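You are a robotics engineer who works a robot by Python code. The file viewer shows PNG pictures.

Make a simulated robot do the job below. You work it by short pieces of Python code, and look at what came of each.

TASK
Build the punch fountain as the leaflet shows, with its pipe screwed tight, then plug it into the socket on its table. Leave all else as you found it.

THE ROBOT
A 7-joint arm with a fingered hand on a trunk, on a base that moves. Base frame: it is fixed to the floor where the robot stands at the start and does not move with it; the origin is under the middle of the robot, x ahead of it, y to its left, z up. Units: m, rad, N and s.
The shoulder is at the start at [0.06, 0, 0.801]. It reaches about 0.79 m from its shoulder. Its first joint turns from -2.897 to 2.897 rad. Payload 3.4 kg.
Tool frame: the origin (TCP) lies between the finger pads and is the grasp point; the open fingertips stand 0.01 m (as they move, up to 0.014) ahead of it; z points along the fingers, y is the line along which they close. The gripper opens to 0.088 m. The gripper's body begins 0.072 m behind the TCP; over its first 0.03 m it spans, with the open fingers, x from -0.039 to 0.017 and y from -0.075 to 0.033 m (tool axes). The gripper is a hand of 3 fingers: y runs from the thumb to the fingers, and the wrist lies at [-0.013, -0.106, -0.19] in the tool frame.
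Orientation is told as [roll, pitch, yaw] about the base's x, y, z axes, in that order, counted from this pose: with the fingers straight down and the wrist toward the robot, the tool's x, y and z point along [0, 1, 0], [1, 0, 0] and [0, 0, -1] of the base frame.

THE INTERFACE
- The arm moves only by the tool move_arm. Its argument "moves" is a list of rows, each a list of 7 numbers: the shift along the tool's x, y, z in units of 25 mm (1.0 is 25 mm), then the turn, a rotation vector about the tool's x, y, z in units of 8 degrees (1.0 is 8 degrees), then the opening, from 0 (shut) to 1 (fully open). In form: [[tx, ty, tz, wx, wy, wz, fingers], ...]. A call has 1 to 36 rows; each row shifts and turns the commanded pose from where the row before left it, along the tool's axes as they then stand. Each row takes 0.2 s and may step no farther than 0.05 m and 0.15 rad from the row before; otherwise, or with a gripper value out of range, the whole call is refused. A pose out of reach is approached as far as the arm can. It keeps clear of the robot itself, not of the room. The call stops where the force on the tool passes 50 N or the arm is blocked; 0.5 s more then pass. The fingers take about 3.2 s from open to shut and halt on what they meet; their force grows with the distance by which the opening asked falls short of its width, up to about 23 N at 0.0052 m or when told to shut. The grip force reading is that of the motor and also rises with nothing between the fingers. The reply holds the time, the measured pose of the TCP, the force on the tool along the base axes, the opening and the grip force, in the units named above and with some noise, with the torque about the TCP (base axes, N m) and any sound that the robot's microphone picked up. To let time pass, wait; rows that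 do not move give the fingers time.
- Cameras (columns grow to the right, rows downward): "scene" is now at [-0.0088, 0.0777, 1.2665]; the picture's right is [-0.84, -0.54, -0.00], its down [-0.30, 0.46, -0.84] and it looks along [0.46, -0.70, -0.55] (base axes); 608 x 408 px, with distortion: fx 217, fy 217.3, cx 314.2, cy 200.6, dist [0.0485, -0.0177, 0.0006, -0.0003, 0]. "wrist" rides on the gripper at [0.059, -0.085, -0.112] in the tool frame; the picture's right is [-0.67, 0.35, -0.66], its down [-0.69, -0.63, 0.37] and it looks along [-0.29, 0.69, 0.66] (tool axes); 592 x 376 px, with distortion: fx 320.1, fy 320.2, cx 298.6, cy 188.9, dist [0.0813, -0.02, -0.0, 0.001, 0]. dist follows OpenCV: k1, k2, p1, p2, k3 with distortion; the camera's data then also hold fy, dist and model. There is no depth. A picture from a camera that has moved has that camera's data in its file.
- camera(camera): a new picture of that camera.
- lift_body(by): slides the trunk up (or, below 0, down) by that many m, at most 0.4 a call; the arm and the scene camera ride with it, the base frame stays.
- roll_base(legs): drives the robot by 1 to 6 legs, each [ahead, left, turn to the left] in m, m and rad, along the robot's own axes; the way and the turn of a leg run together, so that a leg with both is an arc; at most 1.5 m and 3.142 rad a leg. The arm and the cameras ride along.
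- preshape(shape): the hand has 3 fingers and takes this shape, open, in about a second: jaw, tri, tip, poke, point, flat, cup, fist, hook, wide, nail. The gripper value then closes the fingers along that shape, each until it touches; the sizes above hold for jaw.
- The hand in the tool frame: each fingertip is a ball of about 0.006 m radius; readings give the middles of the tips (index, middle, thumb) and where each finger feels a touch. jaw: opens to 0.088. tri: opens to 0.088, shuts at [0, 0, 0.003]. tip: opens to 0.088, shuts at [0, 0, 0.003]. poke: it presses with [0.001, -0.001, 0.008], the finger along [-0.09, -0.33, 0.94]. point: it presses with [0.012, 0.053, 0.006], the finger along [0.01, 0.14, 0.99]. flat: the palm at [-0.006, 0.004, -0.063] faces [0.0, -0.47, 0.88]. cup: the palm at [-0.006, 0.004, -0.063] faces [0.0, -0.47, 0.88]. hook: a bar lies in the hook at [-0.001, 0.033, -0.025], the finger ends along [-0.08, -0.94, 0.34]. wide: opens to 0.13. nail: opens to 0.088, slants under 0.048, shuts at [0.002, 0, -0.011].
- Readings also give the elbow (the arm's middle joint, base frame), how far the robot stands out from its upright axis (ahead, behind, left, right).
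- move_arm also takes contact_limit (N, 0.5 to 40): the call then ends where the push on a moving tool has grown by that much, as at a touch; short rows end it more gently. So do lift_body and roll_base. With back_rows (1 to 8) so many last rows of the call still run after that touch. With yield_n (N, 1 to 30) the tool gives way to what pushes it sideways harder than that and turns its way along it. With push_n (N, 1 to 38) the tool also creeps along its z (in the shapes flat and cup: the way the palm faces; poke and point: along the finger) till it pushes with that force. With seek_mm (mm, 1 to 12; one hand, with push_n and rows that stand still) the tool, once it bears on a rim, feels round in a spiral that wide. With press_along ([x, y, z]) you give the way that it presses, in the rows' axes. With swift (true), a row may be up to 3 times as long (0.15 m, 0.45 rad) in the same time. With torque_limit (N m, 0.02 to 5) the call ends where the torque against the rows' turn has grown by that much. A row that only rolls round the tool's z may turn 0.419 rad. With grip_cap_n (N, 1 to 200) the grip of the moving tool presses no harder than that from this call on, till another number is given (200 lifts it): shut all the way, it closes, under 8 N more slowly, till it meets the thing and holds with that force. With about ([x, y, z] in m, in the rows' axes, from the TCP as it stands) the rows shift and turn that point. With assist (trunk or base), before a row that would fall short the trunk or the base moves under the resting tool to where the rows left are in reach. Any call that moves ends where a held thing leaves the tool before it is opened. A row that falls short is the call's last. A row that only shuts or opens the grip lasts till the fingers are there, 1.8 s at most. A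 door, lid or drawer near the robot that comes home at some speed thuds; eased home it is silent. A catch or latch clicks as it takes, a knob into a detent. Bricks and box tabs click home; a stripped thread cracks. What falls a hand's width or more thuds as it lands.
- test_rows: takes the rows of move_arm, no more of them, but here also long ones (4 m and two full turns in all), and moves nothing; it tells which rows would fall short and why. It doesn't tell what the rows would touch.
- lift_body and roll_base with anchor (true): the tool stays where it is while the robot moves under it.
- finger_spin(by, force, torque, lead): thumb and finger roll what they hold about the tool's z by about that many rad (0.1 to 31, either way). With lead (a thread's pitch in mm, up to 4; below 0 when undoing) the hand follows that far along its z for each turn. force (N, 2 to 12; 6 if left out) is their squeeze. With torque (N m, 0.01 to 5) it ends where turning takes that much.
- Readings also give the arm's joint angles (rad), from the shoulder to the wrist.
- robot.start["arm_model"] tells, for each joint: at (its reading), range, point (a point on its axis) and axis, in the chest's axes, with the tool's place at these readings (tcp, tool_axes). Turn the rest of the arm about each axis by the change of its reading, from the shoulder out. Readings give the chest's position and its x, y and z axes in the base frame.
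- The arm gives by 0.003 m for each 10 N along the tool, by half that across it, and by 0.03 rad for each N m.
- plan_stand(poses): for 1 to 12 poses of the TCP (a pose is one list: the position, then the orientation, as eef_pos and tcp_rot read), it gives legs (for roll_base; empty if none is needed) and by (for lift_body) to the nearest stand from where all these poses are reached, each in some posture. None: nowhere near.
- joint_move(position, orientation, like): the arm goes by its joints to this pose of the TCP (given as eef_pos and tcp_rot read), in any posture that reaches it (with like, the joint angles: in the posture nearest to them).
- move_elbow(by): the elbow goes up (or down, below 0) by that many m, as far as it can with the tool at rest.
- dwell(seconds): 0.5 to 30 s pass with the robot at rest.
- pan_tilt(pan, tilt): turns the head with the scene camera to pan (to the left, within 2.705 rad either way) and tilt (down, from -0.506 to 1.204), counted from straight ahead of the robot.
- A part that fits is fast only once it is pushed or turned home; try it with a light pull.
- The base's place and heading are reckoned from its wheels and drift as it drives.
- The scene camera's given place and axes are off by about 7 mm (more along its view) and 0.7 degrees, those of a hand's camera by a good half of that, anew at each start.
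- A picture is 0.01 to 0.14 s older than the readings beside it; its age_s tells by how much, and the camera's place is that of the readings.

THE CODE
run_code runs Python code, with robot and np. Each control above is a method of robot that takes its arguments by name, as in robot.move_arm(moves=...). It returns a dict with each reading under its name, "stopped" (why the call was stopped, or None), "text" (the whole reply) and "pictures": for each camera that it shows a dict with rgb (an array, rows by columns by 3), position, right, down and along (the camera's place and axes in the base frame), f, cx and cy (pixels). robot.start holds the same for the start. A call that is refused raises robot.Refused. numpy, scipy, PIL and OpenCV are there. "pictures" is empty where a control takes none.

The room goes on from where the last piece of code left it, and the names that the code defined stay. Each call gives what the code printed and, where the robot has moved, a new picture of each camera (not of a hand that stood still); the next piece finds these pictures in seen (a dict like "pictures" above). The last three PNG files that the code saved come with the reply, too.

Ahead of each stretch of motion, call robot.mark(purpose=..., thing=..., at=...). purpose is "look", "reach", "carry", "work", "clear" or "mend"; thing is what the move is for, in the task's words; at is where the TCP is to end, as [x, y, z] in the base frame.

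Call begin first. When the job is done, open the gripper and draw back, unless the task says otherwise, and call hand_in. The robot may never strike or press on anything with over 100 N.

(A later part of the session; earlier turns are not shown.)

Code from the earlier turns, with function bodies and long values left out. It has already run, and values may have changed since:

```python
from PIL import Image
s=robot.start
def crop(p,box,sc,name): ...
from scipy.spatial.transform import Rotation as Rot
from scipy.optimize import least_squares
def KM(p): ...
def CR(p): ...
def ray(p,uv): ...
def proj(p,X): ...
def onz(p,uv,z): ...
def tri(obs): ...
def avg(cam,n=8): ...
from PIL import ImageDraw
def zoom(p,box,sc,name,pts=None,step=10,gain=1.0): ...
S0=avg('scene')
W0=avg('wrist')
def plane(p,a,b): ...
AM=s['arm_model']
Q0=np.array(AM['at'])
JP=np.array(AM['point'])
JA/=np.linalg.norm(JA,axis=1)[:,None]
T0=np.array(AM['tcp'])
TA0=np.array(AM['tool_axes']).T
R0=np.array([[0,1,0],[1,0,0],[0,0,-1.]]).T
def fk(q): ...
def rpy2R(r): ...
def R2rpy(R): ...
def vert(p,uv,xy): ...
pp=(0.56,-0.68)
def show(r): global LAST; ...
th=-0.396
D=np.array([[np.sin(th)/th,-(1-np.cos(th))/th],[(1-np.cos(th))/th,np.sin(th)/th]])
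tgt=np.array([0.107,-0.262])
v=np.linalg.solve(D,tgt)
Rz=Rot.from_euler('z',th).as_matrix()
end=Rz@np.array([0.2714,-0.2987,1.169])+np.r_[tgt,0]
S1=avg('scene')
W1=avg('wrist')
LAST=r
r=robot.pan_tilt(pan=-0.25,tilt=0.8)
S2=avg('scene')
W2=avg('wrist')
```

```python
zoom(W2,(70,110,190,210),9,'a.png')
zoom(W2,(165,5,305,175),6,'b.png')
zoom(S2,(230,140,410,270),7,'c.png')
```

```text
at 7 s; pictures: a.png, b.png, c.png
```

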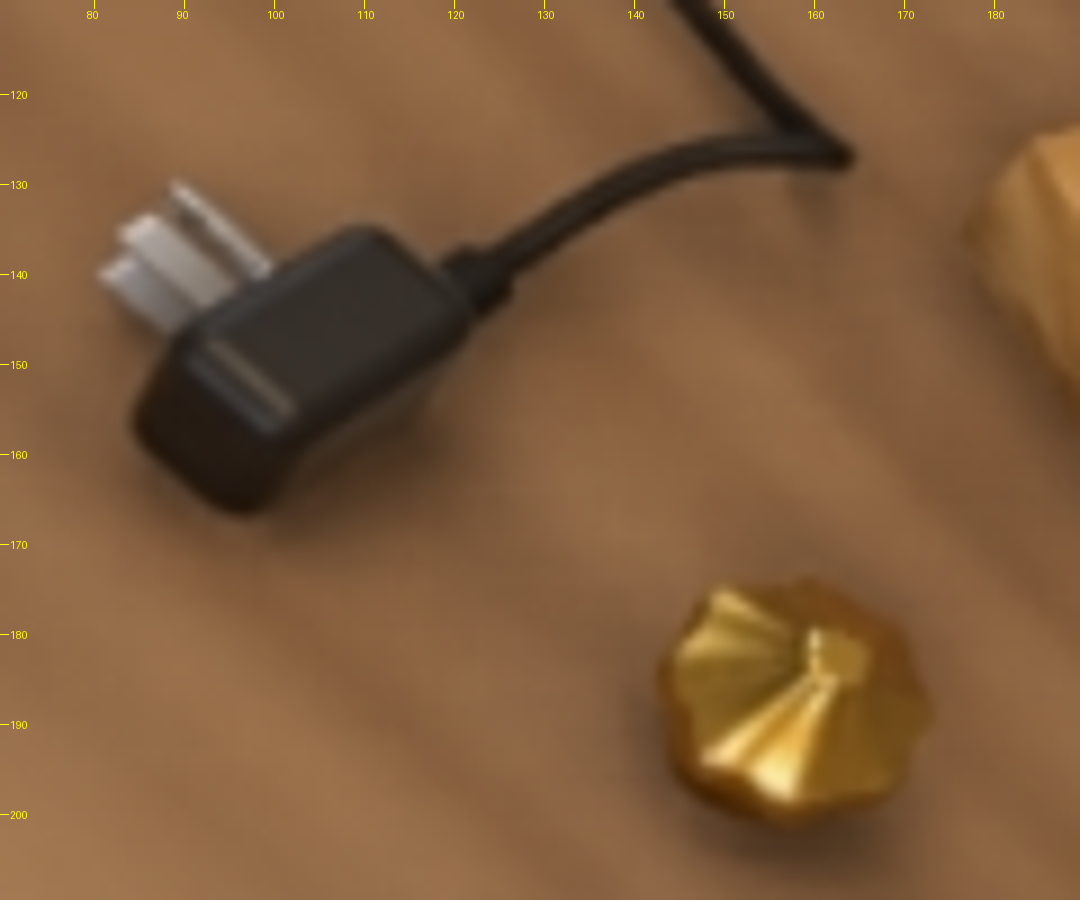

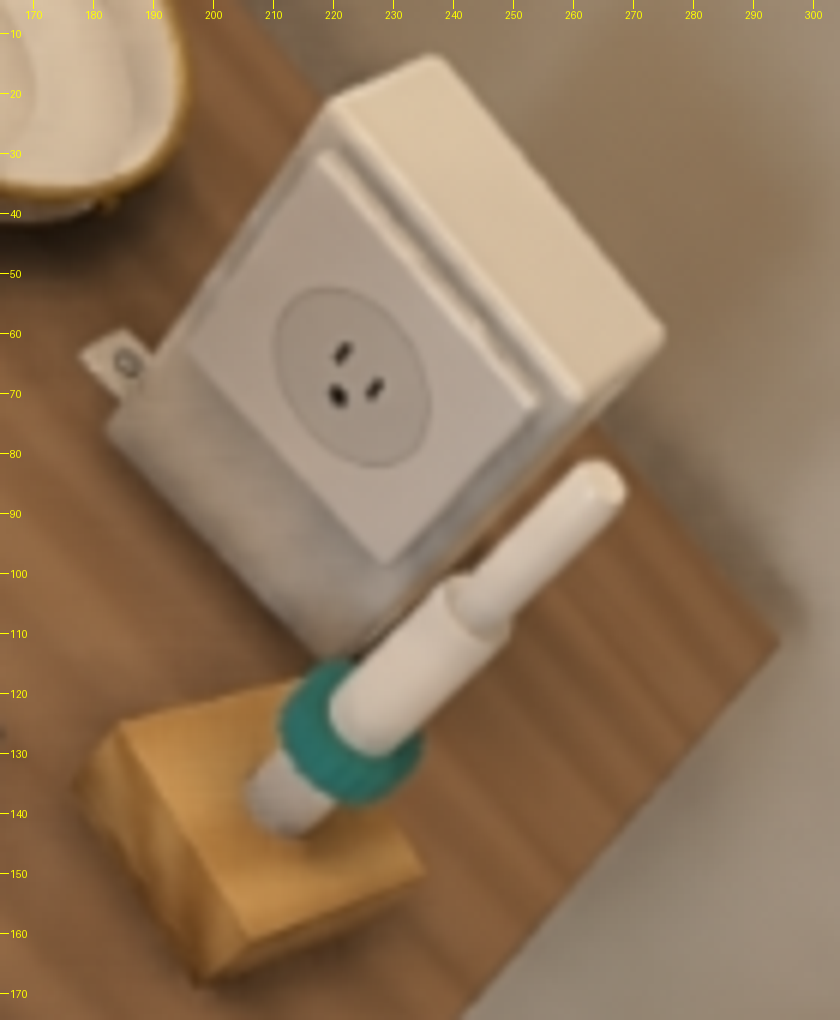

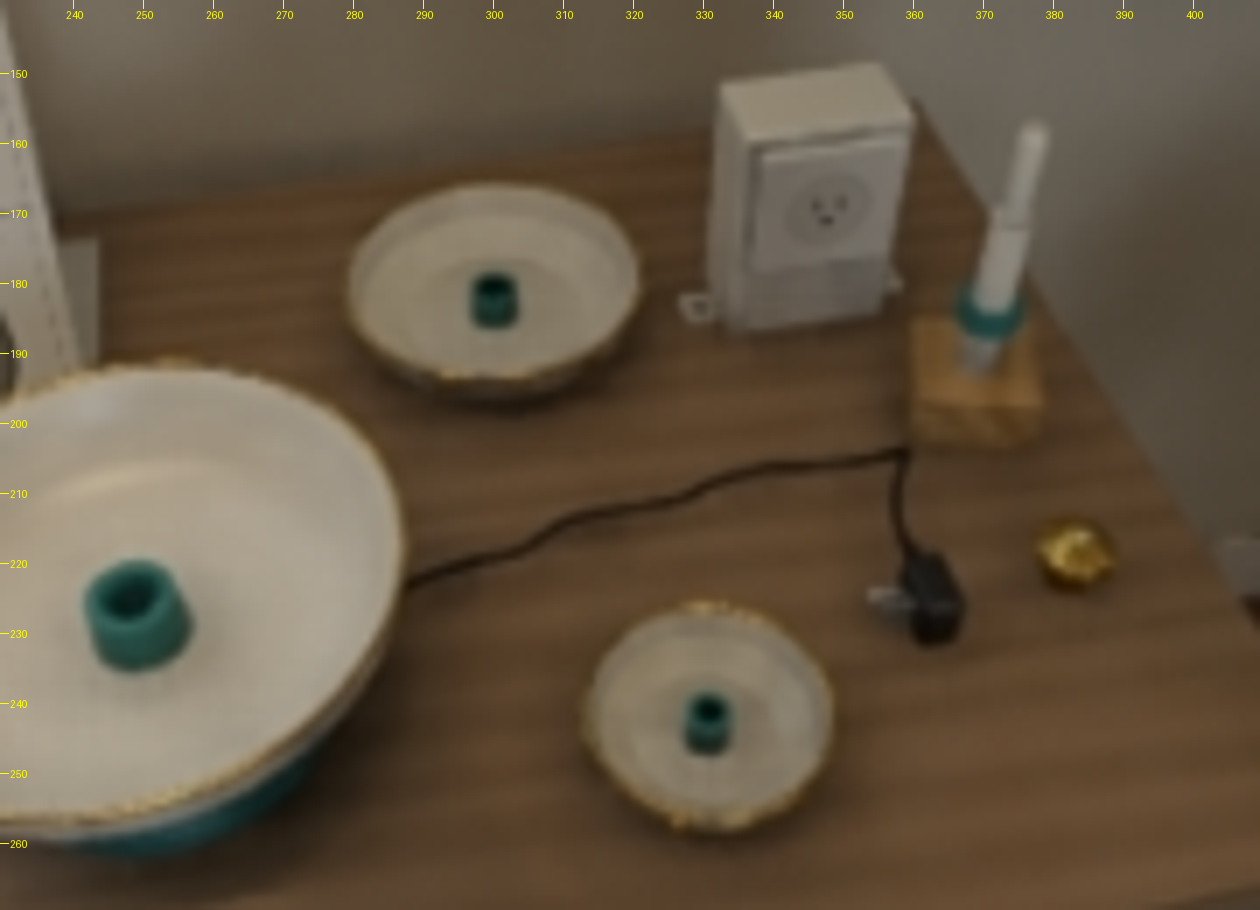

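```python
def sheet(items,name,sz=24,sc=12,cols=4,gain=1.0):
    tiles=[]
    for it in items:
        p,uv,lab=it[:3]
        s_=it[3] if len(it)>3 else sz
        k=sz*sc/s_
        u0=int(round(uv[0]))-s_//2;v0=int(round(uv[1]))-s_//2
        rgb=np.clip(np.asarray(p['rgb'],float)*gain,0,255).astype(np.uint8)
        im=Image.fromarray(rgb).crop((u0,v0,u0+s_,v0+s_)).resize((sz*sc,sz*sc),Image.BICUBIC)
        d=ImageDraw.Draw(im);x=(uv[0]-u0+.5)*k;y=(uv[1]-v0+.5)*k
        d.line([(x-6,y),(x+6,y)],fill=(255,0,0));d.line([(x,y-6),(x,y+6)],fill=(255,0,0))
        d.text((2,2),'%s %.1f,%.1f x%.0f'%(lab,uv[0],uv[1],k),fill=(255,255,0));tiles.append(im)
    rows=(len(tiles)+cols-1)//cols
    out=Image.new('RGB',(cols*sz*sc,rows*sz*sc))
    for i,t in enumerate(tiles): out.paste(t,((i%cols)*sz*sc,(i//cols)*sz*sc))
    out.save(name)
zoom(S1,(130,140,350,300),5,'a.png')
zoom(S2,(460,120,560,200),10,'b.png')
zoom(W2,(290,150,390,220),10,'c.png')
```

```text
at 7 s; pictures: a.png, b.png, c.png
```

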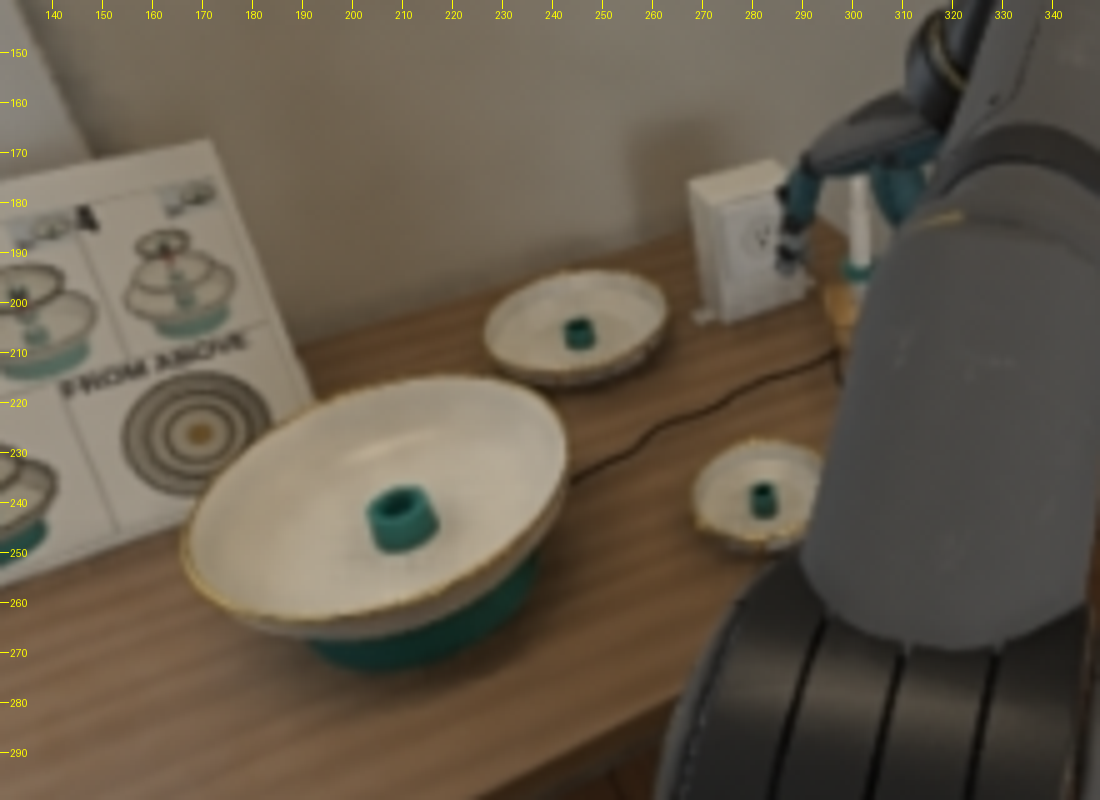

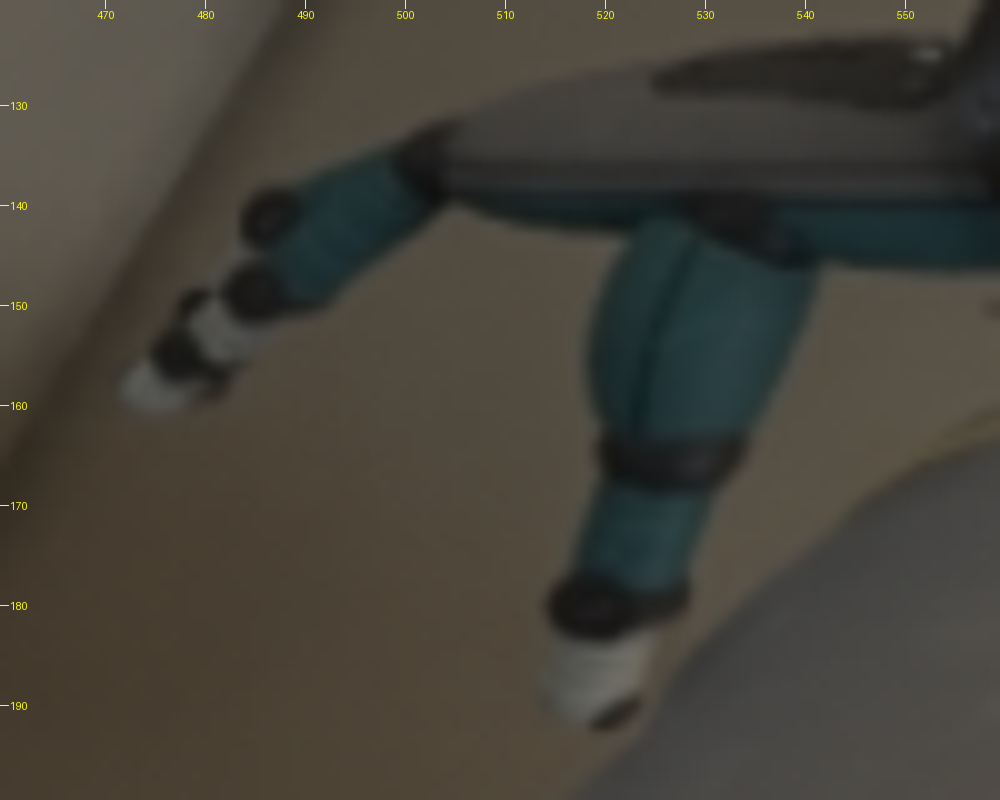

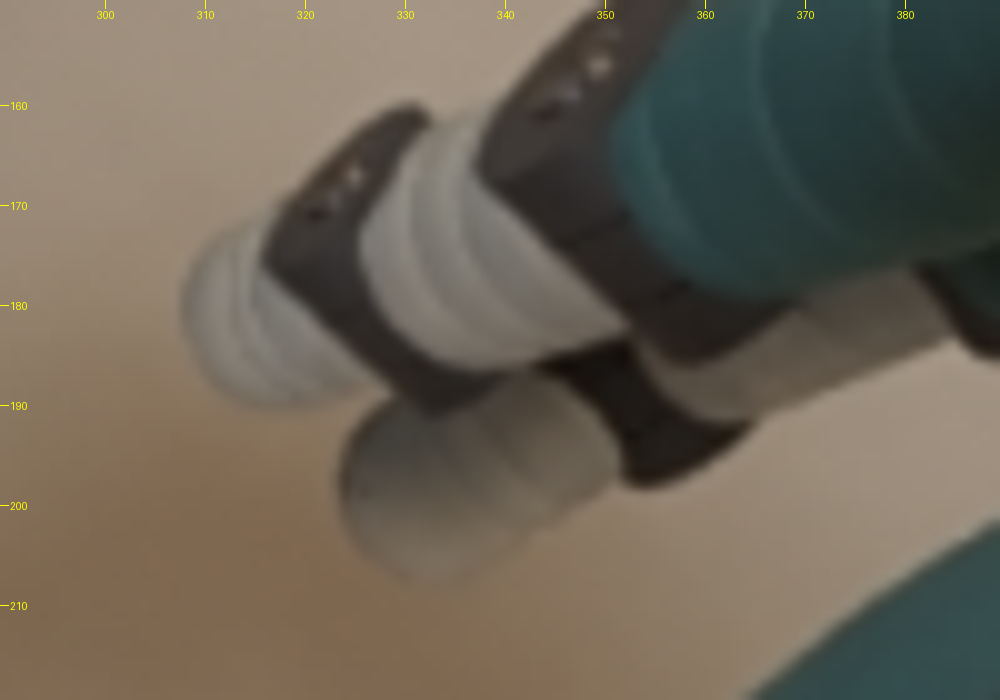

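```python
PIC=dict(S0=S0,S1=S1,S2=S2,W0=W0,W1=W1,W2=W2)
OBS=[('hub','S0',192.3,195.6),('hub','S1',209.2,239.8),('hub','S2',247.8,225),('hub','W0',312,13),('hub','W1',235.5,95.5),
('sb','S0',277.6,197.6),('sb','S1',282,237.5),('sb','S2',330.7,241),('sb','W0',341,215),('sb','W1',254,252),
('bb','S0',237.4,168.8),('bb','S1',245.2,204.5),('bb','S2',300,180.5),
('ptop','S0',299.3,129.8),('ptop','S2',377.2,158.3),('ptop','W2',265,85),
('gnd','S0',278.7,151.8),('gnd','S2',347.6,171),('gnd','W2',220.8,70.4),('gnd','S1',282,188.3),
('ctop','W0',446,338),('ctop','W1',335,349),('ctop','W2',163,182.7),
('bxL','S0',265.5,139.5),('bxL','S1',271.2,179.8),('bxL','S2',336.2,159),('bxL','W2',219,22.5),
('bxR','S2',359.7,156.3),('bxR','W2',261.3,70.3),('bxBR','S2',355,148.8),('bxBR','W2',275.3,59.5),('bxBR','S0',281.5,134),('bxBR','S1',284,171.5),
('bxBL','S2',332.4,151.4),('bxBL','W2',237,13.3),('bxBL','S0',262,137.2),('bxBL','S1',267.2,176),
('leafTR','S0',151,118),('leafTR','S1',171.3,167.3),('leafTR','S2',225.5,124.7),('leafTR','W1',384,21),
('leafC','S0',149.3,185.3),('leafC','S1',169.4,226.3),('leafC','S2',217.5,191),('leafC','W1',273,49.3),
('screw','S2',329.3,183.4),('screw','W2',185.6,65),('screw','W1',349,227.5),('screw','S1',270,202.5)]
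it=[(PIC[p],(u,v),n+' '+p,20) for n,p,u,v in OBS]
sheet(it[:24],'a.png',sz=20,sc=10,cols=6,gain=1.2);sheet(it[24:],'b.png',sz=20,sc=10,cols=6,gain=1.2)
```

```text
at 7 s; pictures: a.png, b.png
```

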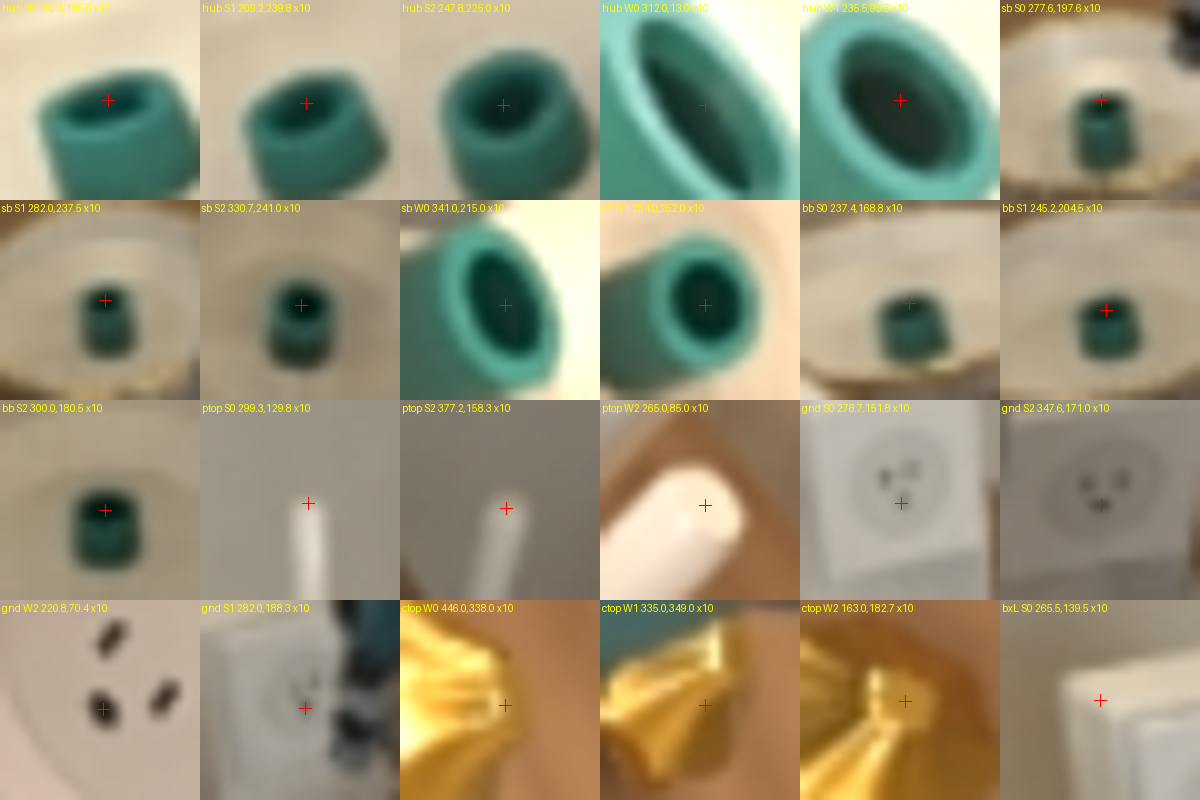

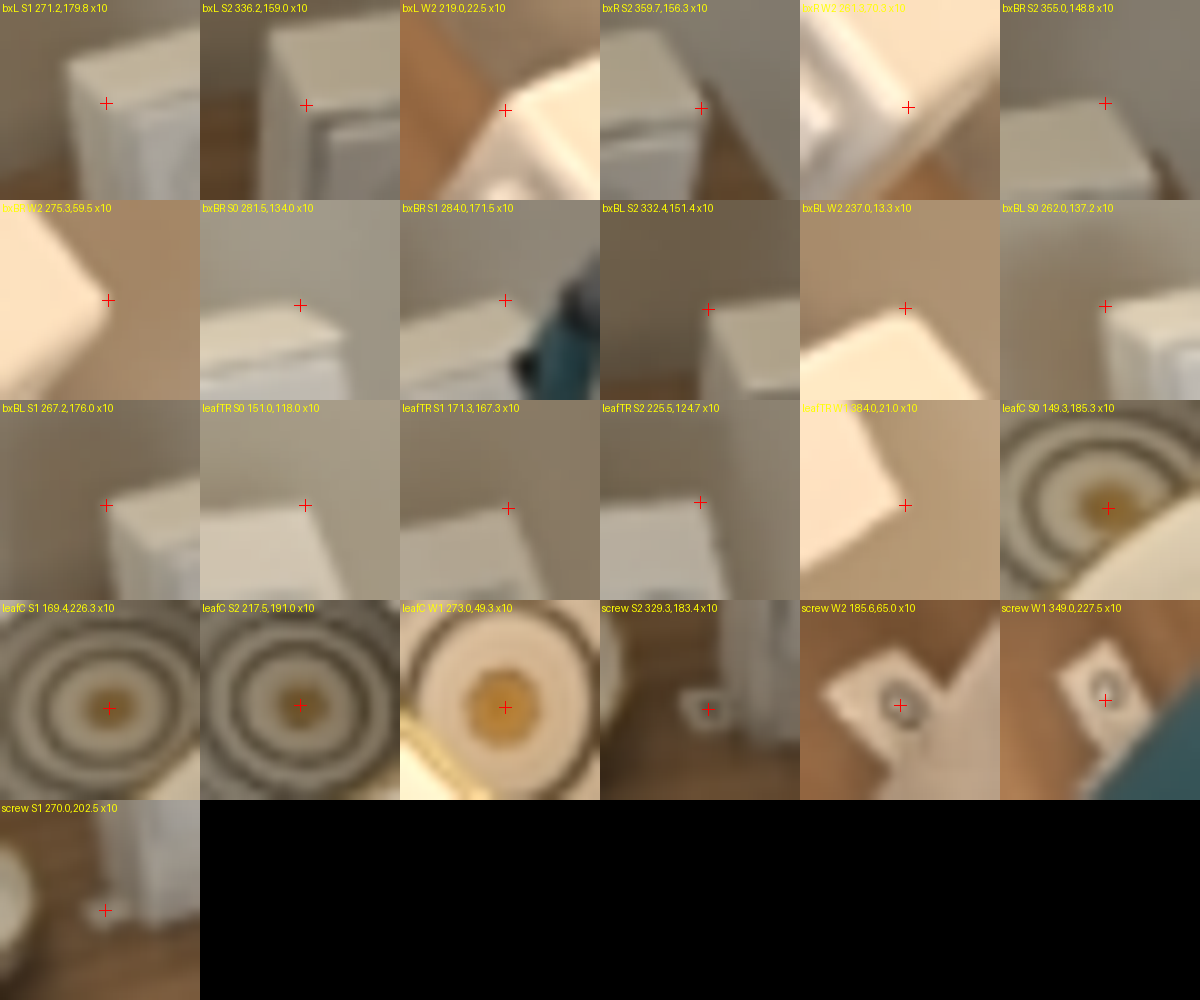

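```python
def setobs(n,p,u,v):
    global OBS
    OBS=[o for o in OBS if not(o[0]==n and o[1]==p)]+[(n,p,u,v)]
for o in [('hub','W1',236.0,95.8),('sb','W1',254.2,251.7),('ctop','W1',337,343.5),('screw','W1',349.1,226.3),('hub','S0',192.1,196.0),('hub','S1',209,240),('ptop','S0',299.3,129.6),('ptop','S2',377.2,158.0)]: setobs(*o)
for i in range(3):
    r=robot.camera(camera='wrist');p=r['pictures']['wrist'];print(r.keys(),p['position'],p['along'])
for p,pos,rot in [(W0,s['eef_pos'],s['tcp_rot']),(W1,[0.2703,-0.3005,1.1699],[0.002,0,-0.001]),(W2,LAST['eef_pos'],LAST['tcp_rot'])]:
    R=rpy2R(rot);print(R.T@(p['position']-pos));print(R.T@CR(p))
```

```text
dict_keys(['stopped', 'text', 'taken', 'pictures']) [ 0.1921 -0.545   1.2815] [ 0.5416 -0.5213 -0.6595]
dict_keys(['stopped', 'text', 'taken', 'pictures']) [ 0.1921 -0.545   1.2815] [ 0.5416 -0.5213 -0.6595]
dict_keys(['stopped', 'text', 'taken', 'pictures']) [ 0.1921 -0.545   1.2815] [ 0.5416 -0.5213 -0.6595]
[ 0.0598 -0.0856 -0.1113]
[[-0.6685 -0.6867 -0.2851]
 [ 0.3488 -0.6284  0.6953]
 [-0.6567  0.3655  0.6597]]
[ 0.061  -0.0856 -0.1106]
[[-0.6692 -0.6864 -0.2846]
 [ 0.3484 -0.6283  0.6956]
 [-0.6563  0.3664  0.6596]]
[ 0.0597 -0.0855 -0.1119]
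[[-0.6687 -0.6868 -0.2846]
 [ 0.3492 -0.6281  0.6954]
 [-0.6564  0.3656  0.6599]]
at 7 s; pictures: none, as the robot has not moved
```

```python
MT=np.array([0.0594,-0.0854,-0.1117]); MR=np.array([[-0.6688,-0.6866,-0.2848],[0.3488,-0.6283,0.6954],[-0.6565,0.3658,0.6597]])
u_,_,vt_=np.linalg.svd(MR);MR=u_@vt_
def orth(M):
    u,_,vt=np.linalg.svd(M);return u@vt
WT=dict(W2);WT['position']=MT;WT['right'],WT['down'],WT['along']=MR.T
OLD={'S0','S1','W0','W1'}
def corr(p,c,drift=None,j=None):
    R=orth(CR(p));pos=np.array(p['position'])+R@c[3:6];R=R@Rot.from_rotvec(c[:3]).as_matrix()
    if drift is not None:
        Z=Rot.from_euler('z',drift[2]).as_matrix();pos=Z@pos+np.r_[drift[:2],0];R=Z@R
    if j is not None:
        pos=pos+j[3:];R=Rot.from_rotvec(j[:3]).as_matrix()@R
    q=dict(p);q['position']=pos;q['right'],q['down'],q['along']=R.T;return q
def fproj(p,X):
    c=(np.atleast_2d(X)-p['position'])@CR(p);x=c[:,0]/c[:,2];y=c[:,1]/c[:,2];k1,k2,p1,p2,_=p['dist'];r2=x*x+y*y;g=1+k1*r2+k2*r2*r2
    return np.c_[p['f']*(x*g+2*p1*x*y+p2*(r2+2*x*x))+p['cx'],p['fy']*(y*g+p1*(r2+2*y*y)+2*p2*x*y)+p['cy']].squeeze()
TOOLOBS=[([0.0042,0.0494,0.0019],(317.2,180.8)),([-0.009,0.0503,0.0035],(333.2,198.3))]
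R_=rpy2R(LAST['tcp_rot']);P_=np.array(LAST['eef_pos'])
KNOWN=[('S2',P_+R_@np.array([-0.0003,-0.0499,0.0017]),(519,187.5)),('S2',P_+R_@np.array([0.0042,0.0494,0.0019]),(474.7,157.7))]
CAL=dict(S=np.zeros(6),W=np.zeros(6),D=np.zeros(3));PTS={}
def cam(n): return corr(PIC[n],CAL[n[0]],CAL['D'] if n in OLD else None)
def BA(verbose=True):
    names=sorted({o[0] for o in OBS if sum(q[0]==o[0] for q in OBS)>1})
    x0=np.r_[CAL['S'],CAL['W'],CAL['D'],np.concatenate([PTS[n] if n in PTS else tri([(cam(p),(u,v)) for m,p,u,v in OBS if m==n])[0] for n in names])]
    ob=[o for o in OBS if o[0] in names];used={o[1] for o in ob}|{k[0] for k in KNOWN}
    def f(x):
        C={n:corr(PIC[n],x[:6] if n[0]=='S' else x[6:12],x[12:15] if n in OLD else None) for n in used}
        P=dict(zip(names,x[15:].reshape(-1,3)));res=[]
        for n,p,u,v in ob:
            d=np.linalg.norm(P[n]-C[p]['position']);sg=np.hypot(0.35,C[p]['f']*0.0003/d)
            res+=list((fproj(C[p],P[n])-(u,v))/sg)
        w=corr(WT,x[6:12])
        for X,uv in TOOLOBS: res+=list((fproj(w,np.array(X))-uv)/0.8)
        for p,X,uv in KNOWN: res+=list((fproj(C[p],X)-uv)/0.8)
        res+=list(x[:3]/0.01)+list(x[3:6]/[0.005,0.005,0.008])+list(x[6:9]/0.006)+list(x[9:12]/[0.003,0.003,0.005])+list(x[12:15]/[0.006,0.006,0.015])
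        return np.array(res)
    sol=least_squares(f,x0,loss='soft_l1',x_scale=0.003)
    x=sol.x;CAL['S'],CAL['W'],CAL['D']=x[:6],x[6:12],x[12:15]
    sd=np.sqrt(np.diag(np.linalg.inv(sol.jac.T@sol.jac)))
    for i,n in enumerate(names):
        PTS[n]=x[15+3*i:18+3*i]
        if verbose: print(n,PTS[n],sd[15+3*i:18+3*i])
    print(CAL,sd[:15]);rs=f(x)
    print('rms',np.sqrt(np.mean(rs**2)),[(o[:2],rs[2*i:2*i+2].round(1)) for i,o in enumerate(ob) if np.abs(rs[2*i:2*i+2]).max()>2],'tool/known',rs[2*len(ob):-15].round(1))
print([fproj(WT,np.array(X)) for X,uv in TOOLOBS],[fproj(S2,k[1]) for k in KNOWN])
BA()
```

```text
[array([314.8601, 179.8089]), array([328.0607, 195.3986])] [array([517.5716, 189.5668]), array([474.5603, 159.3227])]
bb [ 0.7909 -0.502   0.8269] [0.0054 0.0039 0.0047]
bxBL [ 0.7439 -0.6349  0.9465] [0.0029 0.0026 0.0025]
bxBR [ 0.7053 -0.7225  0.9472] [0.0033 0.0029 0.0028]
bxL [ 0.6951 -0.6135  0.9446] [0.0037 0.0029 0.0037]
bxR [ 0.6556 -0.7007  0.947 ] [0.0034 0.0026 0.0029]
ctop [ 0.4434 -0.639   0.8381] [0.0019 0.0018 0.0021]
gnd [ 0.6659 -0.6536  0.8883] [0.0029 0.0024 0.0028]
hub [ 0.6551 -0.2147  0.8812] [0.0022 0.0016 0.0019]
leafC [ 0.8972 -0.191   0.8558] [0.0041 0.0023 0.0033]
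leafTR [ 0.9731 -0.3148  1.0607] [0.0046 0.0024 0.0028]
ptop [ 0.5657 -0.6885  0.9956] [0.0024 0.0021 0.0023]
sb [ 0.4755 -0.4186  0.8259] [0.0018 0.0016 0.0021]
screw [ 0.7251 -0.6114  0.8002] [0.0034 0.0026 0.0032]
{'S': array([-0.0124, -0.0024, -0.001 ,  0.0006, -0.0016,  0.0002]), 'W': array([ 0.0015, -0.0045, -0.0034, -0.0008, -0.0007,  0.0049]), 'D': array([-0.    , -0.0034,  0.001 ])} [0.0026 0.0038 0.0019 0.0028 0.0019 0.0018 0.0039 0.003  0.0025 0.0009 0.0008 0.0021 0.0018 0.0023 0.0031]
rms 0.7638762896813774 [(('bxL', 'S0'), array([2.8, 3.8])), (('bxL', 'W2'), array([ 1.3, -2.2])), (('bxBR', 'S0'), array([-2.4, -0.8]))] tool/known [ 1.2  0.7 -2.  -1.1 -0.7  0.4  1.1 -0.5]
at 7 s; pictures: none, as the robot has not moved
```

```python
from scipy.spatial.transform import Slerp
def pose(r=None):
    r=r or LAST; return np.array(r['eef_pos']),rpy2R(r['tcp_rot'])
def Ryaw(y): return rpy2R([0,0,y])
CMD=dict(p=pose()[0],R=pose()[1],g=1.0)
def plan(wps,g=None,step=0.04,astep=0.13,blend=0.04,start=None,ease=True,gfrac=(0,1)):
    p0,R0_=start if start is not None else (CMD['p'],CMD['R'])
    P=[np.array(p0,float)]+[np.array(w[0],float) for w in wps];Rs=Rot.from_matrix([R0_]+[w[1] for w in wps])
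    n=len(wps);ts=np.linspace(0,n,200*n+1);sl=Slerp(np.arange(n+1),Rs)
    lin=lambda t:np.array([np.interp(t,np.arange(n+1),[p[k] for p in P]) for k in range(3)]).T
    X=lin(ts)
    for i in range(1,n):
        a=min(0.45,blend/max(np.linalg.norm(P[i]-P[i-1]),1e-6));b=min(0.45,blend/max(np.linalg.norm(P[i+1]-P[i]),1e-6))
        m=(ts>i-a)&(ts<i+b);u=np.where(ts[m]<i,0.5*(ts[m]-i+a)/a,0.5+0.5*(ts[m]-i)/b)[:,None]
        X[m]=(1-u)**2*lin(i-a)+2*u*(1-u)*P[i]+u**2*lin(i+b)
    RR=sl(ts);ds=np.maximum(np.linalg.norm(np.diff(X,axis=0),axis=1)/step,(RR[:-1].inv()*RR[1:]).magnitude()/astep)+1e-9
    S=np.r_[0,np.cumsum(ds)];L=S[-1];N=max(1,int(np.ceil(L-1e-4)))
    while True:
        w=np.ones(N)
        if ease and N>1:
            k=np.arange(N);w=np.minimum(1,np.minimum(k+1,N-k)*0.36)
        if w.sum()>=L-1e-4:break
        N+=1
    sk=np.cumsum(w)/w.sum()*L;tk=np.clip(np.interp(sk,S,ts),0,n)
    out=[];g0=CMD['g'];g=g0 if g is None else g
    for i,t in enumerate(tk):
        fr=np.clip(((i+1)/N-gfrac[0])/(gfrac[1]-gfrac[0]),0,1)
        out.append((np.array([np.interp(t,ts,X[:,k]) for k in range(3)]),sl(t).as_matrix(),g0+(g-g0)*fr))
    return out
def rows(path,start=None):
    p,R=start if start is not None else (CMD['p'],CMD['R']);out=[]
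    for q,Q,g in path:
        out.append([float(a) for a in np.r_[R.T@(q-p)/0.025,Rot.from_matrix(R.T@Q).as_rotvec()/np.radians(8),np.clip(g,0,1)]]);p,R=q,Q
    return out
MOUNT=[]
def sync(r=None):
    CMD['p'],CMD['R']=pose(r)
def run(path,hold=0,full=False,**kw):
    global LAST
    path=path+[path[-1]]*hold
    r=robot.move_arm(moves=rows(path),**kw);LAST=r
    CMD['p'],CMD['R'],CMD['g']=path[-1]
    p,R=pose(r)
    print('rows',len(path),'err',p-CMD['p'],Rot.from_matrix(R@CMD['R'].T).as_rotvec())
    if r['stopped'] or 'push_n' in kw or 'yield_n' in kw: sync()
    if 'wrist' in r['pictures']: MOUNT.append(R.T@(r['pictures']['wrist']['position']-p))
    if full: print(r['text'])
    else: show(r)
    return r
def test(path,start=None): print(robot.test_rows(moves=rows(path,start))['text'])
def snap(k,n=6):
    PIC['W%s'%k]=avg('wrist',n);PIC['S%s'%k]=avg('scene',n);PIC['W%s'%k]['rd']={a:b for a,b in LAST.items() if a!='pictures'}
tg=PTS['ptop']+[0,0,0.035]
path=plan([(tg+[-0.03,0.01,0.05],Ryaw(-0.62)),(tg,Ryaw(-0.65))],g=0.5)
test(path)
```

```text
every row is in reach
fingertips at the last pose, as now bent (base frame): [[0.608, -0.716, 1.029], [0.6, -0.727, 1.028], [0.526, -0.66, 1.03]]
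at 7 s; pictures: scene, wrist
```

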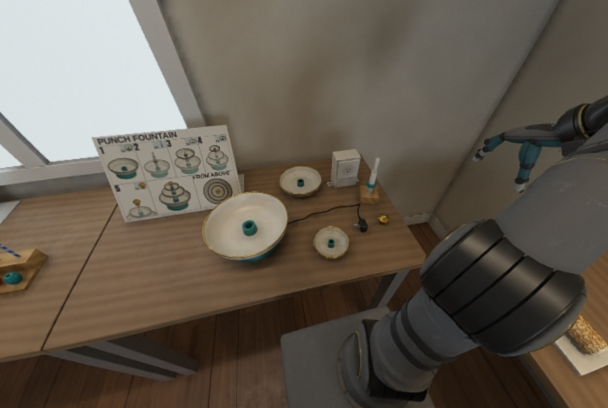

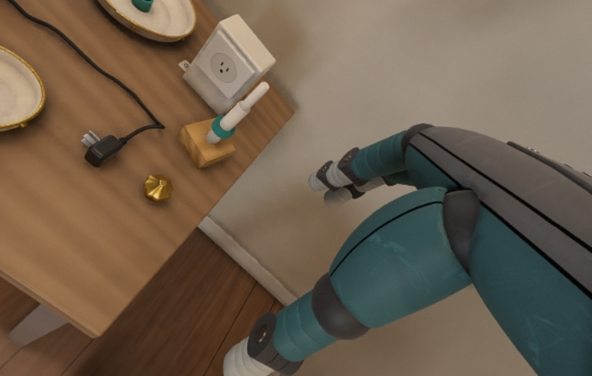

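```python
robot.mark(purpose='reach',thing='pipe',at=(PTS['ptop']-[0,0,0.015]).tolist())
r=robot.preshape(shape='tip');print(r['fingertips'],r['opening'])
r=run(path,full=True)
snap(3)
zoom(PIC['W3'],(0,0,592,376),2,'a.png',step=40,pts=[fproj(cam('W3'),PTS[n]) for n in ('ptop','gnd','screw','bb','bxR','bxL','bxBL')])
```

```text
[[0.0007, 0.0492, 0.0016], [-0.007, -0.0025, -0.0376], [-0.0003, -0.0499, 0.0017]] 0.0879
rows 11 err [ 0.0023 -0.0002 -0.0009] [ 0.0012 -0.0034 -0.001 ]
t: 10.3
eef_pos: [0.568, -0.6887, 1.0297]
tcp_rot: [0.003, -0.002, -0.651]
contact_force: [-0.8, -0.8, 0.1]
moment: [0.05, -0.01, -0.03]
opening: 0.043
gripper_force: 0.2
shape: tip
fingertips: [[-0.0002, 0.0269, 0.0028], [-0.008, -0.0029, -0.0401], [0.0003, -0.0284, 0.0027]]
joint angles: [0.103, 0.602, -0.625, 1.101, 0.62, 0.941, -0.476]
elbow: [0.3059, -0.3743, 1.2004]
joints allow a turn about the tool's z of: [1.222, -0.698]
trunk travel left (down, up): [-0.474, 0.116]
robot x, y, heading: [0.1083, -0.2555, -0.379]
stands out: [0.634, 0.272, 0.281, 0.28]
chest position: [0.1088, -0.2548, 1.0013]
chest axes: [[0.9293, -0.3692, 0.0001], [0.3692, 0.9293, -0.0002], [0.0, 0.0002, 1.0]]
head pan, tilt: [-0.25, 0.799]
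at 10 s; pictures: scene, wrist, a.png
```

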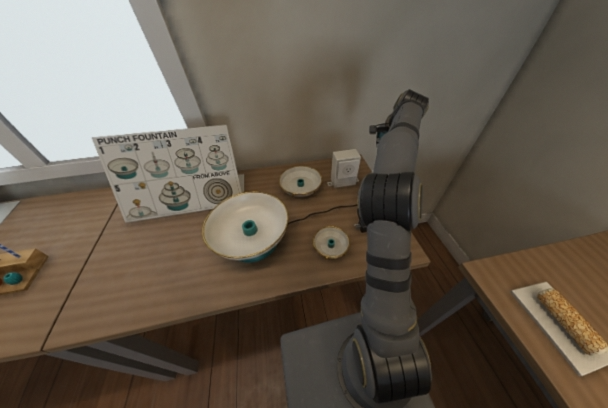

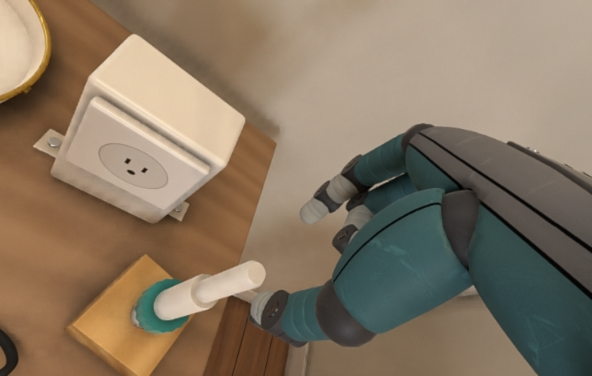

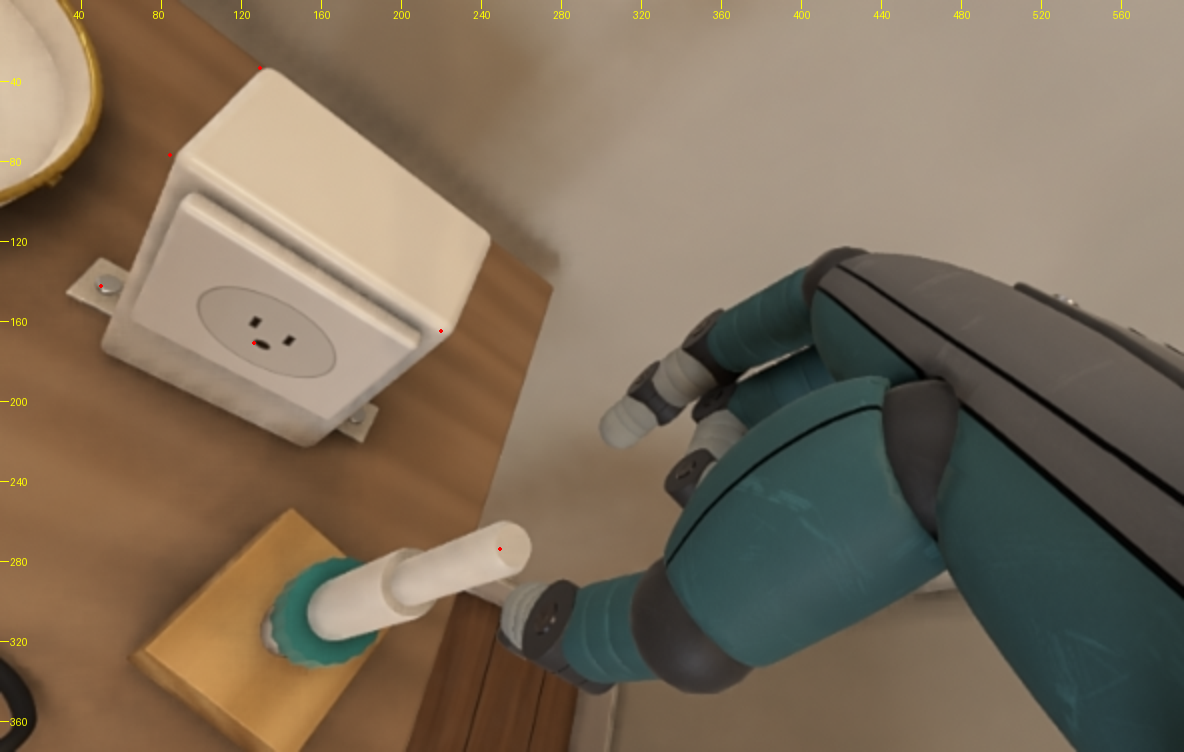

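```python
W3=PIC['W3']
zoom(W3,(120,190,340,350),5.5,'a.png')
zoom(W3,(25,90,225,230),6,'b.png')
zoom(W2,(195,20,300,150),8,'c.png')
print(MOUNT)
```

```text
[]
at 10 s; pictures: a.png, b.png, c.png
```

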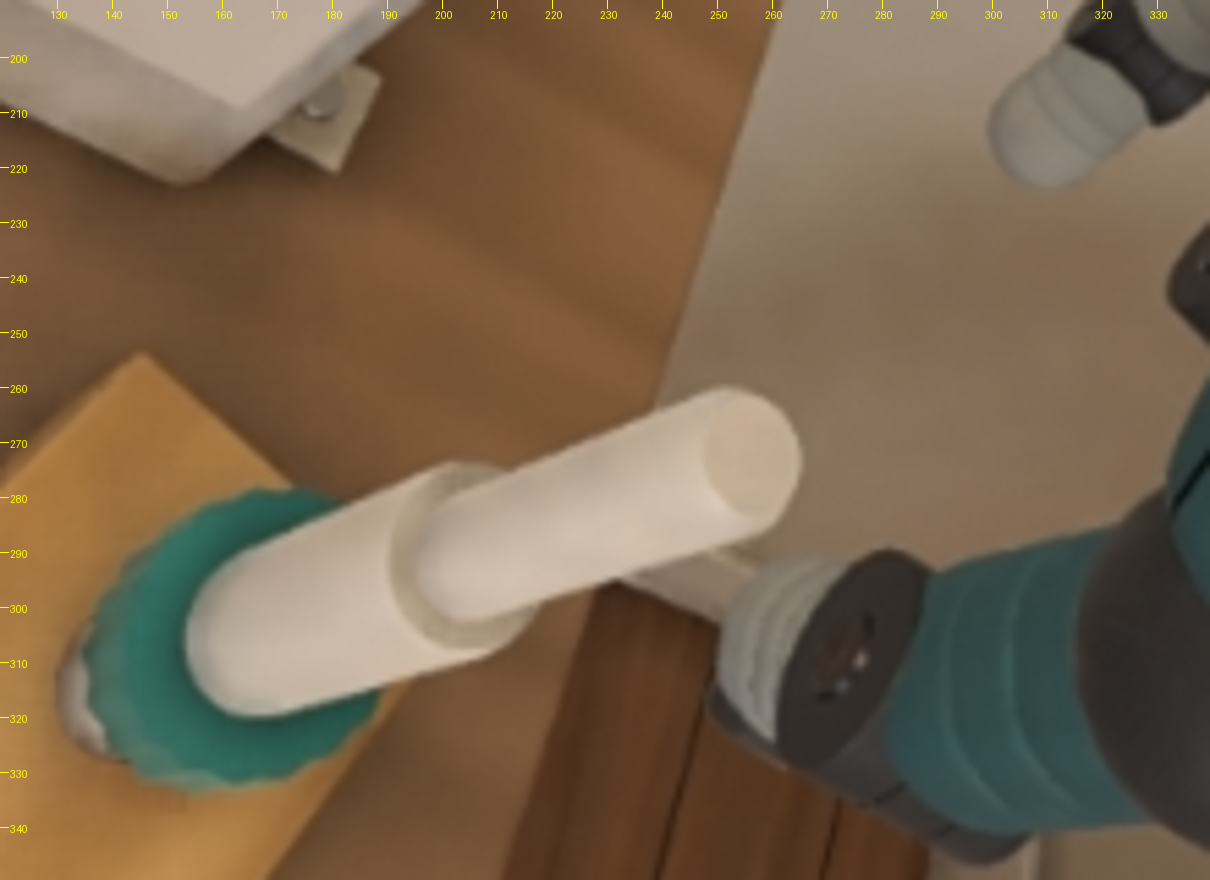

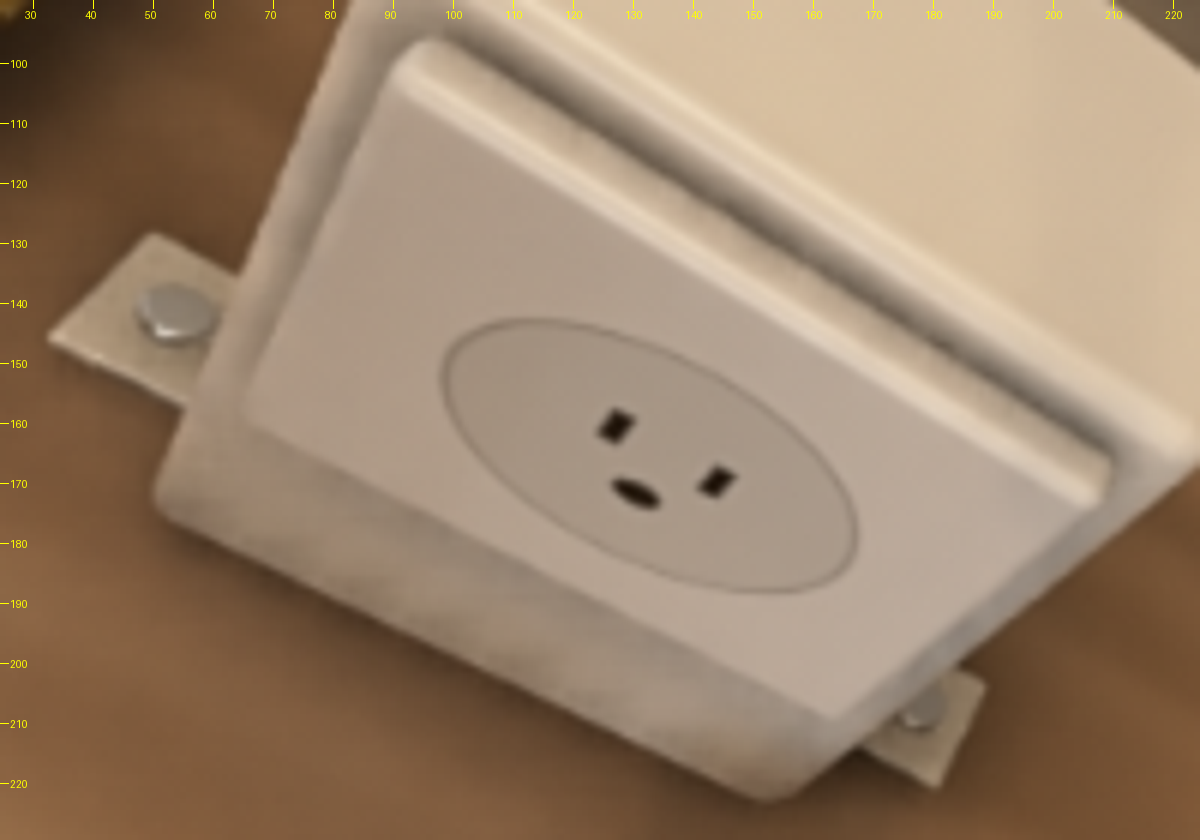

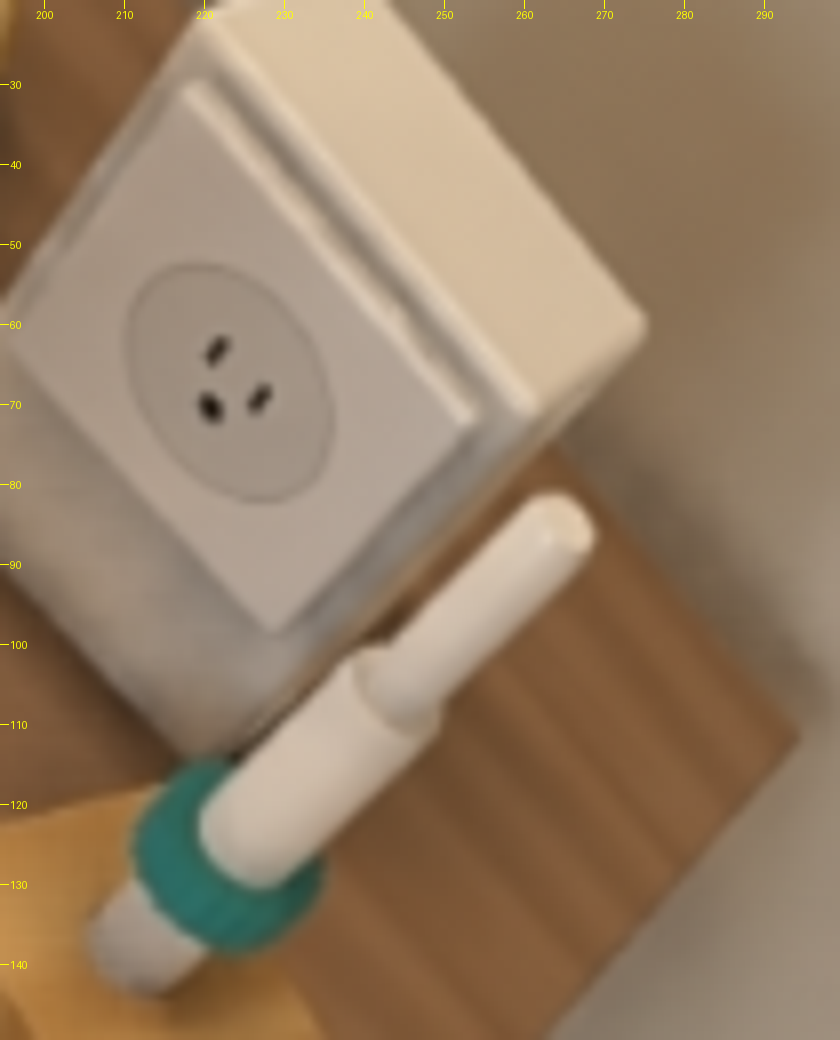

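```python
OBS=[o for o in OBS if not o[0].startswith('bx')]
for o in [('ptop','W3',256.0,272.3),('ptop','W2',265.2,84.8),('gnd','W3',130.4,171.7),('sL','W3',127.1,160.4),('sR','W3',143.9,169.7),('sL','W2',221.6,63.2),('sR','W2',226.9,69.2),
('sL','S2',346.2,168.9),('sR','S2',349.6,168.5),('plBR','W3',163.3,209.2),('plBR','W2',228.6,98.6),('screw','W3',53.6,140.8),('tab1','W3',32.3,145.5),('tab1','W2',177.6,63.7),('tab2','W3',50,128),('tab2','W2',185,59.2),
('tcorner','W2',294.6,111.3),('tcorner','W3',276.2,143.2),('tcorner','S2',360.5,153.5),('pstep','W3',204.3,290.7),('pstep','W2',244,105.6),('tab1','W1',344.2,225.0),('tab2','W1',349.3,221.3)]: setobs(*o)
TOOLOBS.append(([-0.0002,0.0269,0.0028],(309.9,213.0)))
BA()
W3c=cam('W3')
for n,uv in dict(coltop=(166,304),step=(204.3,290.7)).items(): print(n,vert(W3c,uv,PTS['ptop']))
for n,uv in dict(coltop=(225,124.3),step=(244,105.6),block=(211,138.5)).items(): print(n,vert(cam('W2'),uv,PTS['ptop']))
print('dia top',26.3/320*np.linalg.norm(PTS['ptop']-W3c['position']),'mid',35/320*np.linalg.norm(PTS['pstep']-W3c['position']))
p,R=pose();print(R.T@(W3['position']-p))
```

```text
bb [ 0.7904 -0.5034  0.8296] [0.0052 0.0037 0.0045]
ctop [ 0.4431 -0.6409  0.8387] [0.0012 0.0013 0.0018]
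gnd [ 0.665  -0.6561  0.8901] [0.0013 0.0014 0.0022]
hub [ 0.656  -0.2157  0.8825] [0.0019 0.0012 0.0018]
leafC [ 0.8992 -0.1934  0.8576] [0.0036 0.0013 0.003 ]
leafTR [ 0.9728 -0.3169  1.0636] [0.0046 0.0016 0.0024]
plBR [ 0.6493 -0.693   0.8593] [0.0012 0.0014 0.0023]
pstep [ 0.5657 -0.69    0.9414] [0.0008 0.0013 0.0017]
ptop [ 0.5659 -0.6907  0.9969] [0.0008 0.0014 0.0015]
sL [ 0.6675 -0.6502  0.9022] [0.0014 0.0014 0.0023]
sR [ 0.6621 -0.6618  0.9028] [0.0013 0.0014 0.0023]
sb [ 0.4766 -0.4197  0.8259] [0.0017 0.0015 0.0021]
screw [ 0.7276 -0.6148  0.8003] [0.0016 0.0013 0.0025]
tab1 [ 0.7196 -0.6012  0.7984] [0.0015 0.0013 0.0025]
tab2 [ 0.7405 -0.6105  0.8003] [0.0017 0.0013 0.0027]
tcorner [ 0.8106 -0.8897  0.7987] [0.0025 0.0027 0.0032]
{'S': array([-0.0108, -0.    ,  0.002 , -0.0004, -0.002 , -0.0001]), 'W': array([ 0.0002,  0.0023, -0.0013, -0.0023, -0.0006,  0.0042]), 'D': array([ 0.0001, -0.0023,  0.0009])} [0.0023 0.0026 0.0014 0.0024 0.0019 0.0016 0.0016 0.0013 0.0016 0.0005 0.0005 0.0017 0.0017 0.0023 0.003 ]
rms 0.5376566113259644 [] tool/known [ 1.8 -0.1 -1.5 -2.1 -0.2  0.8 -1.4  0.4  0.4 -0.3]
coltop [ 0.5662 -0.6906  0.8795]
step [ 0.5659 -0.6907  0.94  ]
coltop [ 0.566  -0.6903  0.8832]
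step [ 0.566  -0.6902  0.9411]
block [ 0.5658 -0.6908  0.8338]
dia top 0.014400913117215912 mid 0.02430092743033811
[ 0.0595 -0.085  -0.1128]
at 10 s; pictures: none, as the robot has not moved
```

```python
sync()
r=run(plan([([0.5659,-0.6906,0.981],Ryaw(-0.65))],g=0.3,step=0.02));print(r['fingertips'])
snap(4)
p,R=pose();print(R.T@(PIC['W4']['position']-p))
zoom(PIC['W4'],(160,170,380,340),5,'a.png',pts=[fproj(cam('W4'),X) for X in [PTS['ptop'],PTS['pstep'],p]+[p+R@np.array(f) for f in r['fingertips']]])
```

```text
rows 5 err [-0.0019  0.0004 -0.0002] [-0.0025  0.0082 -0.001 ]
{'stopped': None, 't': 11.9, 'eef_pos': [0.564, -0.6902, 0.9808], 'tcp_rot': [-0.007, 0.005, -0.651], 'contact_force': [-0.4, -0.7, 0.2], 'moment': [0.01, 0.0, -0.02], 'opening': 0.0252, 'gripper_force': 0.0, 'joint angles': [0.068, 0.618, -0.642, 1.25, 0.689, 0.813, -0.571]}
[[-0.0002, 0.0188, 0.0034], [-0.0087, -0.0039, -0.0409], [-0.0001, -0.02, 0.0035]]
[ 0.0592 -0.0859 -0.1127]
at 12 s; pictures: scene, wrist, a.png
```

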